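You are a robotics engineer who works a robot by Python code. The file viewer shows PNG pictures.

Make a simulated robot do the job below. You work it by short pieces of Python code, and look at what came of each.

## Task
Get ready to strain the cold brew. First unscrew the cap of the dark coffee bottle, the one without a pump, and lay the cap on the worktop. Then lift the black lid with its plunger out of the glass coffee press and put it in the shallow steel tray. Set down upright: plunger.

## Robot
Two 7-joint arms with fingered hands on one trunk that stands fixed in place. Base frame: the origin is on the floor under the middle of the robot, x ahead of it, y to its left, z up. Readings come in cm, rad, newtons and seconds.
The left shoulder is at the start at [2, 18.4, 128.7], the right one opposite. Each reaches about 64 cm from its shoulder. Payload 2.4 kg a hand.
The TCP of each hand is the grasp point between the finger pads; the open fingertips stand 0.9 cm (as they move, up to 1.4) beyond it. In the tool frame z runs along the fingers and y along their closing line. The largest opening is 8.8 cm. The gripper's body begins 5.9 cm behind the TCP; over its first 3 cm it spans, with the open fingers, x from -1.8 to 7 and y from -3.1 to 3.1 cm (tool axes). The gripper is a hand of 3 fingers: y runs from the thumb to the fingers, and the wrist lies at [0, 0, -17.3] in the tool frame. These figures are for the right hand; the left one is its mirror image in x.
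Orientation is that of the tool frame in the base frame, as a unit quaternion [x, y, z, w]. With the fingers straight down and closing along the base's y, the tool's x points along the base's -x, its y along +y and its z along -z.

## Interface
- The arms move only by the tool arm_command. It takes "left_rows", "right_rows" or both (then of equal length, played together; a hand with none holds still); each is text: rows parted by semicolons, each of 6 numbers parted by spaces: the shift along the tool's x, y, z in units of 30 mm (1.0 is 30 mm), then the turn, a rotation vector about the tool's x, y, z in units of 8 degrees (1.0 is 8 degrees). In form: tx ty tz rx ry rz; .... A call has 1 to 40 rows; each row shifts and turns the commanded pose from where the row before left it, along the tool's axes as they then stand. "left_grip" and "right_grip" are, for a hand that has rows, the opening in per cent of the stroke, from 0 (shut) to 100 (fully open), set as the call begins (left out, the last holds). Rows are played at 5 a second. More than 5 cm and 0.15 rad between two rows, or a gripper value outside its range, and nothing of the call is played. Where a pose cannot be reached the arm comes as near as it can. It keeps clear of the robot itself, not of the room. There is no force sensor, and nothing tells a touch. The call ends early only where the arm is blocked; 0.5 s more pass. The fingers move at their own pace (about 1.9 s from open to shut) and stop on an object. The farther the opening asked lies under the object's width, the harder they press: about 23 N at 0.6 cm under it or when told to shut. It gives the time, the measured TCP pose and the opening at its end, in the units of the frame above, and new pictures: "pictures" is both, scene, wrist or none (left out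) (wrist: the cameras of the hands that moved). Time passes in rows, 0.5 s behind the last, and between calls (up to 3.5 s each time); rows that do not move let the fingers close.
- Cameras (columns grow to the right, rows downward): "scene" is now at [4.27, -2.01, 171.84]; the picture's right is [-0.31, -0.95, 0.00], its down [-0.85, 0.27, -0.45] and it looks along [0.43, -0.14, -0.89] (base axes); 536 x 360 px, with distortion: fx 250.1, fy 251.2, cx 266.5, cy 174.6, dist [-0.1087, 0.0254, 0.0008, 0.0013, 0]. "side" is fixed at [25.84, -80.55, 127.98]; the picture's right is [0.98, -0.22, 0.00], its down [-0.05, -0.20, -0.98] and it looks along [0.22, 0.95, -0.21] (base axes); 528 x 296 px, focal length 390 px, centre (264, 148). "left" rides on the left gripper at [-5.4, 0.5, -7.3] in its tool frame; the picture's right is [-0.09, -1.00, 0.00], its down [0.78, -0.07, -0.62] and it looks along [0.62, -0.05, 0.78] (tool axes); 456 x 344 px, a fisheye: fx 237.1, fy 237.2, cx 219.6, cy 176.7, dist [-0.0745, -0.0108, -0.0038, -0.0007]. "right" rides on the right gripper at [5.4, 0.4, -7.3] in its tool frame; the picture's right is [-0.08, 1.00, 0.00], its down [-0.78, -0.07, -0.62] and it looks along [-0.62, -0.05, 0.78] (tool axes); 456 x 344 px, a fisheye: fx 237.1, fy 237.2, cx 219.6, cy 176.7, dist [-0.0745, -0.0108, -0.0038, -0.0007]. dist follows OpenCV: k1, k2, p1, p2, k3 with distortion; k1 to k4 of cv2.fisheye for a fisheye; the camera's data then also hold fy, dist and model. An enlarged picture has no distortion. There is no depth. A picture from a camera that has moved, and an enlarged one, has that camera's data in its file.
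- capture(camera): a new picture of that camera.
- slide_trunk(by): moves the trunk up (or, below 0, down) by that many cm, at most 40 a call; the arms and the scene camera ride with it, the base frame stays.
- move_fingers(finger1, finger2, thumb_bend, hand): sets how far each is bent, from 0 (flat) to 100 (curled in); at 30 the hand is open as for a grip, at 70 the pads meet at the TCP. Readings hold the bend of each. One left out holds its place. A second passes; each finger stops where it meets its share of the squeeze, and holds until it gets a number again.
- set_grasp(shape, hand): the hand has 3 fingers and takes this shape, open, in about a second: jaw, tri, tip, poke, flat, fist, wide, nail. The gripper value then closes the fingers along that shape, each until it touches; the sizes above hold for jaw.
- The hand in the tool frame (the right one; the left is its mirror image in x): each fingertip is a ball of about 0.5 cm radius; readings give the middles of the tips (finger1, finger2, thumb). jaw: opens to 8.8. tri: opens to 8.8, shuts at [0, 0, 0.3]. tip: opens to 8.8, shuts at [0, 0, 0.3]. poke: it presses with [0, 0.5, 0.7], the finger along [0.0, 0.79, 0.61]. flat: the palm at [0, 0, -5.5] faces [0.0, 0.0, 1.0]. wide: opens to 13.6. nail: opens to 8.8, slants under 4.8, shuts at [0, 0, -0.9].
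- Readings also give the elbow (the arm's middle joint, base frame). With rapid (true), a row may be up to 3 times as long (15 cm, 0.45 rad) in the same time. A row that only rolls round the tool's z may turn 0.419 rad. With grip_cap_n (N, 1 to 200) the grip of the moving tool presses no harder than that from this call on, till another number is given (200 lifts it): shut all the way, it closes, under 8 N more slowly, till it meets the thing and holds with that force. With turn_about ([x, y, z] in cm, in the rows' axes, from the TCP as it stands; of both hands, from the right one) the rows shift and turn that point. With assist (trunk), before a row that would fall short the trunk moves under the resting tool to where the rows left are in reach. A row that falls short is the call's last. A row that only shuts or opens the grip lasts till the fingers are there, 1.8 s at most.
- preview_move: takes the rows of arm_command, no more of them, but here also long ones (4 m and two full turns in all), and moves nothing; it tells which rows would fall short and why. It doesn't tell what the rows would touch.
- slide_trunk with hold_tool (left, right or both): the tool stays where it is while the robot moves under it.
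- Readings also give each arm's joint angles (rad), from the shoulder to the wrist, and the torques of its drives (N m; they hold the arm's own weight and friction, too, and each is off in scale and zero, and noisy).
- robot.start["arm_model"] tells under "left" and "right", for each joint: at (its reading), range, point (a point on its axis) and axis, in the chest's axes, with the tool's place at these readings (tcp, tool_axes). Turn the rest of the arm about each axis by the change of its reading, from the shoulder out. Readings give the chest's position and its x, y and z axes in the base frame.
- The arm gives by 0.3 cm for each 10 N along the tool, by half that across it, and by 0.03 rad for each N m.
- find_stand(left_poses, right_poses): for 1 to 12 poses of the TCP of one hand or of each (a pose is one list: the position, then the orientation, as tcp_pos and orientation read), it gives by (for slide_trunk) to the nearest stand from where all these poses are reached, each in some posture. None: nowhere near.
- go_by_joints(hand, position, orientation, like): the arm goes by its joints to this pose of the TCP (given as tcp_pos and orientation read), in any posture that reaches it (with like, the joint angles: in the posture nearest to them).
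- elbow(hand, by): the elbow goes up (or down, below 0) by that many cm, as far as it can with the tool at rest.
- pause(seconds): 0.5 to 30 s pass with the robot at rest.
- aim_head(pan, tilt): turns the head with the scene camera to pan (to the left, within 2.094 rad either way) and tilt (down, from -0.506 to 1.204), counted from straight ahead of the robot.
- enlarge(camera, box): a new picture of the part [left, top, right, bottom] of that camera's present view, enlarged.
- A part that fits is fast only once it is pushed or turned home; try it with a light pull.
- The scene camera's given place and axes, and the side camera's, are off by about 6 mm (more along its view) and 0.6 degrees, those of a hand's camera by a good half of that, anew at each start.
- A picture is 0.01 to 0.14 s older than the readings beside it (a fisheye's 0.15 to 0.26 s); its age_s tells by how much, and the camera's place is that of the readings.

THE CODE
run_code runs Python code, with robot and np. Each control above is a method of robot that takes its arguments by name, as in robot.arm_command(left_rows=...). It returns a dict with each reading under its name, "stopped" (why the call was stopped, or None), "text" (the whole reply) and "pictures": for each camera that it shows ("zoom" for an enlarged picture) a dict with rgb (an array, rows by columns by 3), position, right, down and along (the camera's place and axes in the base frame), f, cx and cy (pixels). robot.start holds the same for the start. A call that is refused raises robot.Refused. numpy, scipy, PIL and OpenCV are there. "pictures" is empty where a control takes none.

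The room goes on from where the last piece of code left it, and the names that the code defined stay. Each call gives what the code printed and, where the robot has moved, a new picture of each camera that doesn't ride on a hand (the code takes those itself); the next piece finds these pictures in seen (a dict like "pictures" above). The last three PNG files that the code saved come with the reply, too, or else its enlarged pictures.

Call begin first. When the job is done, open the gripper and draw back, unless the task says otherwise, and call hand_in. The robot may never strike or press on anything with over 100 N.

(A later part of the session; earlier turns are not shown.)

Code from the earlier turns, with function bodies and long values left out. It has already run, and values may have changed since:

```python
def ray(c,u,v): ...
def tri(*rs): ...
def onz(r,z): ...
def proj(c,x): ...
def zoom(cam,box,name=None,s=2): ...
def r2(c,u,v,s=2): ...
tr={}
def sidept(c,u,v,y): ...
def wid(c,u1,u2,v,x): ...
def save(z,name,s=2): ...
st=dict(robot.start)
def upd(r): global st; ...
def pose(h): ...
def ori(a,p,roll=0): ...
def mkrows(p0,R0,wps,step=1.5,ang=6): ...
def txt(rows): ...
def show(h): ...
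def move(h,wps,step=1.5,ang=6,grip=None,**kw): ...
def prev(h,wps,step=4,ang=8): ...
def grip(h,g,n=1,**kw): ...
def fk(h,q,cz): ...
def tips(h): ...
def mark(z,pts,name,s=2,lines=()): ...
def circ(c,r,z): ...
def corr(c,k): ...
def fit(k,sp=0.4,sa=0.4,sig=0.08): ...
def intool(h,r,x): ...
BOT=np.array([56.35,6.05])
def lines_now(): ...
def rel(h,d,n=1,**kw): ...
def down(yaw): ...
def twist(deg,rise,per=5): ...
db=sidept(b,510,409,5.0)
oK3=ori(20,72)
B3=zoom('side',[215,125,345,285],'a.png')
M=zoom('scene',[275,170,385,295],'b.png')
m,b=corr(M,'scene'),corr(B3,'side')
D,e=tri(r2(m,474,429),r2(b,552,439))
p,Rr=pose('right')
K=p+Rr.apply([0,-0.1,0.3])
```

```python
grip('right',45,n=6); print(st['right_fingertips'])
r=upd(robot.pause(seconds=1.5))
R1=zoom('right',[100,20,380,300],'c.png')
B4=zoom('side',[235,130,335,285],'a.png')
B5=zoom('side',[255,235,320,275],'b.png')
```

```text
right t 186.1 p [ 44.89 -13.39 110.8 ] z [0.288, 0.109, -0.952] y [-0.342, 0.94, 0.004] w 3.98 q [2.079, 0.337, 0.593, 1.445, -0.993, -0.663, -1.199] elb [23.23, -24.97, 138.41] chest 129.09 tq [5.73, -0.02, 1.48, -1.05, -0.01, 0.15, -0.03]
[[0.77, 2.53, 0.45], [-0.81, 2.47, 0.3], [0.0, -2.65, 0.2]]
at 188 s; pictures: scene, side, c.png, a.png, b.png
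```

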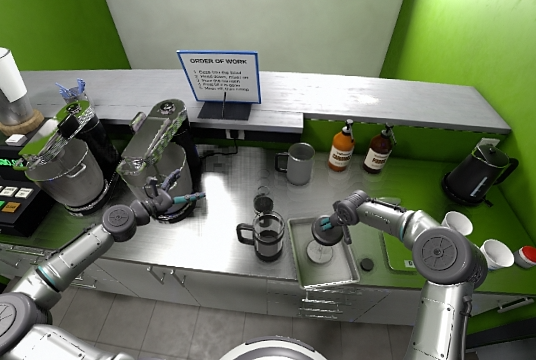

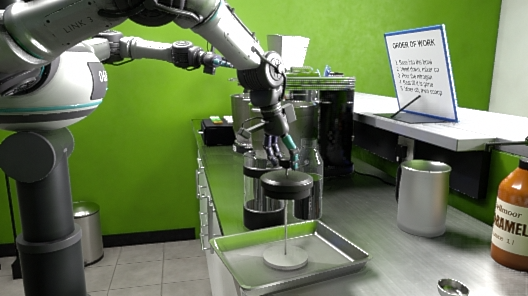

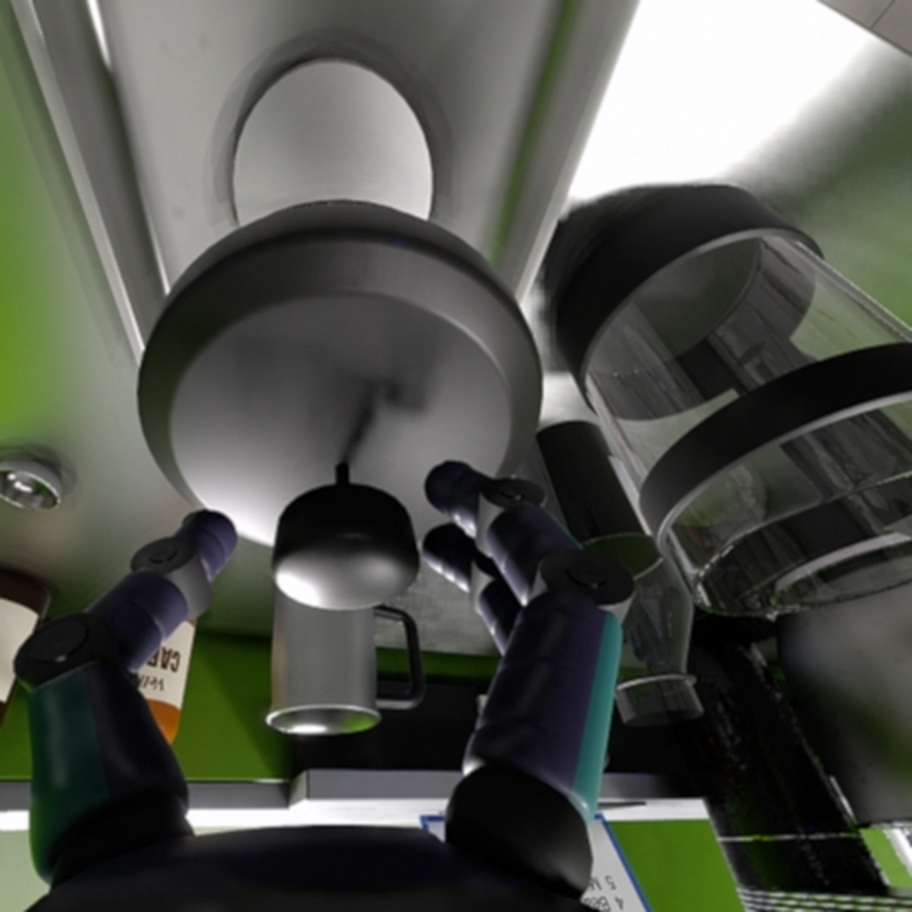

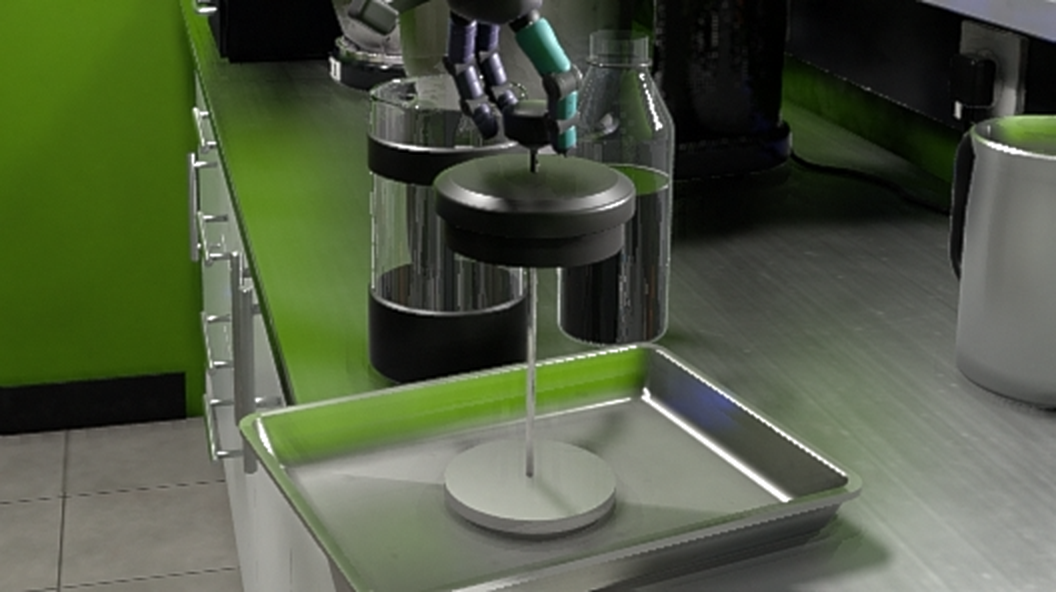

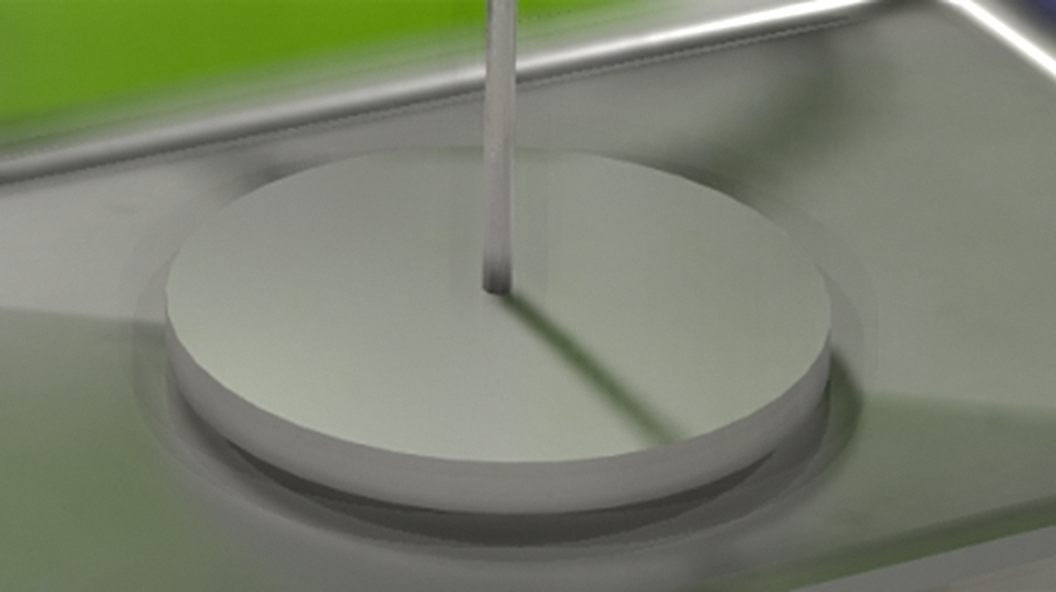

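```python
grip('right',80,n=4); print(st['right_fingertips'])
assert st['right_gripper_width']>6.3
rel('right',[0,0,6],n=10)
move('right',[((40,-18,126),ori(10,80)),((31,-26,130),ori(0,90))],step=1.3,grip=100)
r=upd(robot.pause(seconds=3))
M=zoom('scene',[225,160,400,300],'a.png')
B4=zoom('side',[200,120,380,296],'b.png')
B6=zoom('side',[230,125,340,235],'c.png')
```

```text
right t 189.4 p [ 44.9  -13.39 110.8 ] z [0.288, 0.109, -0.952] y [-0.342, 0.94, 0.004] w 7.07 q [2.079, 0.337, 0.593, 1.445, -0.993, -0.663, -1.199] elb [23.23, -24.97, 138.41] chest 129.09 tq [5.75, -0.01, 1.5, -1.11, -0.02, 0.13, -0.02]
[[0.81, 4.15, 0.44], [-0.76, 4.01, 0.38], [-0.01, -4.13, 0.33]]
right t 191.9 p [ 44.85 -13.46 116.69] z [0.289, 0.109, -0.951] y [-0.343, 0.939, 0.003] w 7.07 q [2.208, 0.377, 0.665, 1.436, -0.927, -0.838, -1.255] elb [21.56, -25.73, 140.87] chest 128.81 tq [5.78, -0.74, 1.8, -1.44, 0.06, 0.04, -0.04]
right t 196.1 p [ 30.82 -25.92 130.06] z [-0.006, -0.002, -1.0] y [0.004, 1.0, -0.002] w 8.79 q [2.834, 0.717, 0.487, 1.651, -0.768, -1.543, -1.15] elb [10.21, -33.16, 146.12] chest 129.04 tq [3.46, -2.52, 1.47, -1.22, -0.08, -0.07, -0.06]
at 199 s; pictures: scene, side, a.png, b.png, c.png
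```

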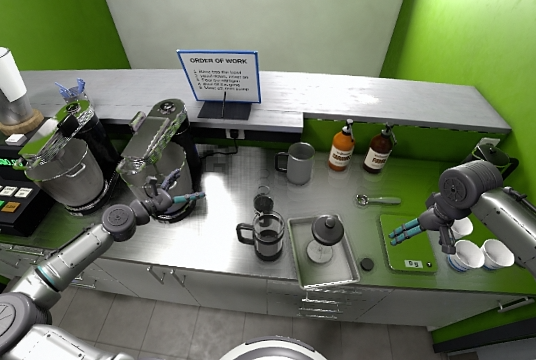

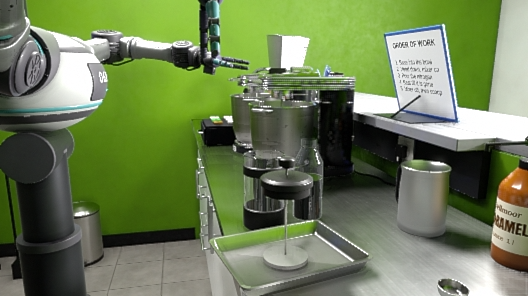

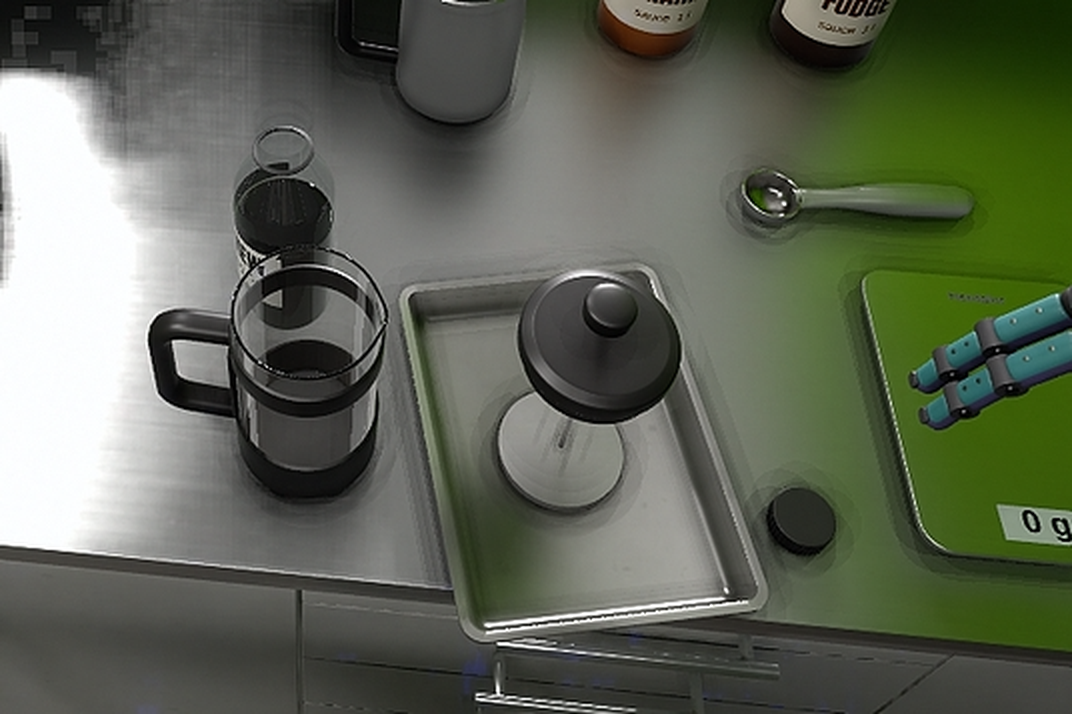

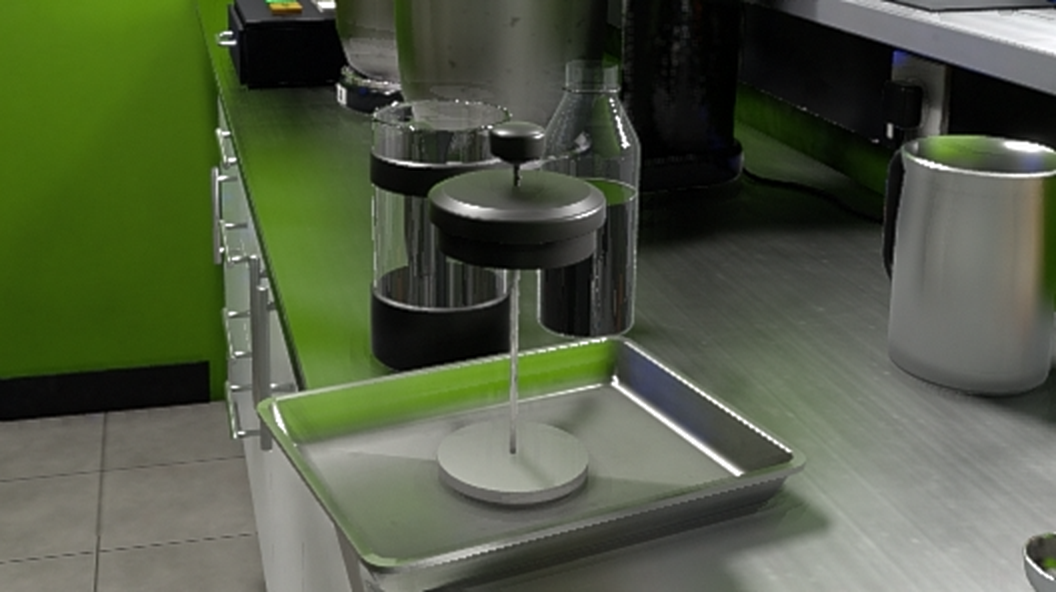

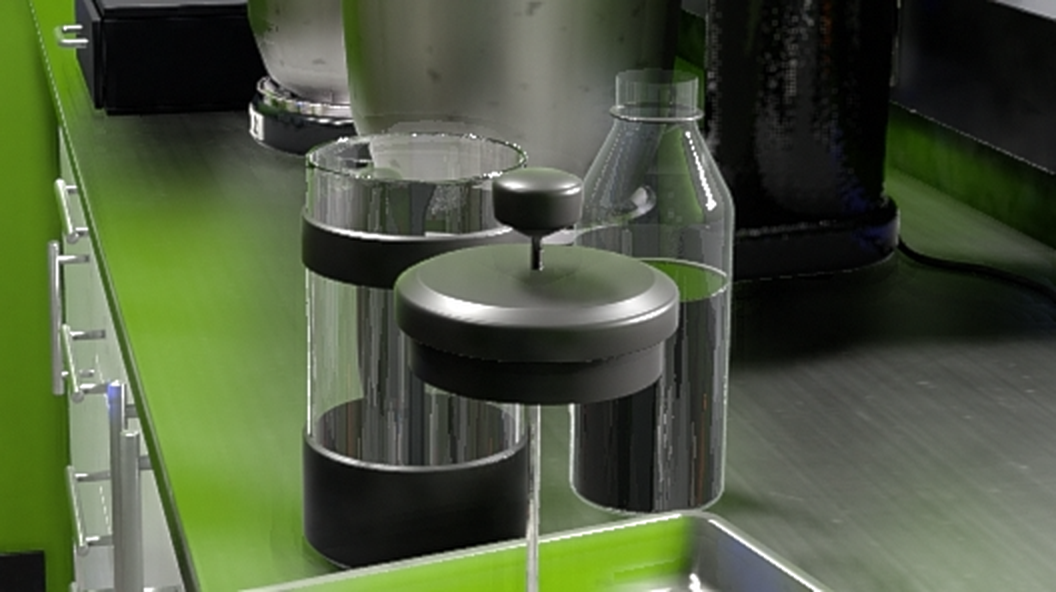

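```python
m,b=corr(M,'scene'),corr(B4,'side')
K,_=tri(r2(m,610,309),r2(b,517,144)); D,_=tri(r2(m,562,446),r2(b,512,453)); print('knob',K,'disc',D,'lean',np.degrees(np.linalg.norm((K-D)[:2])/(K-D)[2]))
for n,uv in dict(FL=(403,290),FR=(652,265),NR=(764,606),NL=(473,640)).items(): print(n,onz(r2(m,*uv),93.72),tr[n][0])
print('bottle ring',tri(r2(m,283,149),r2(b,591,89))[0],'start',BOT)
print('cap',onz(r2(m,804,517),92.45))
```

```text
knob [ 45.2  -13.16 110.74] disc [ 45.03 -13.26  92.41] lean 0.6021366479882149
FL [55.91 -1.48 93.72] [55.55 -1.5  93.74]
FR [ 60.1  -20.57  93.72] [ 59.59 -20.29  93.73]
NR [ 35.03 -25.4   93.72] [ 35.19 -25.26  93.76]
NL [31.09 -6.99 93.72] [31.26 -6.64 93.68]
bottle ring [ 56.53   7.66 109.06] start [56.35  6.05]
cap [ 41.68 -29.38  92.45]
at 199 s; pictures: none, as the robot has not moved
```

Request:
hand_in()

```text
Handed in.
```

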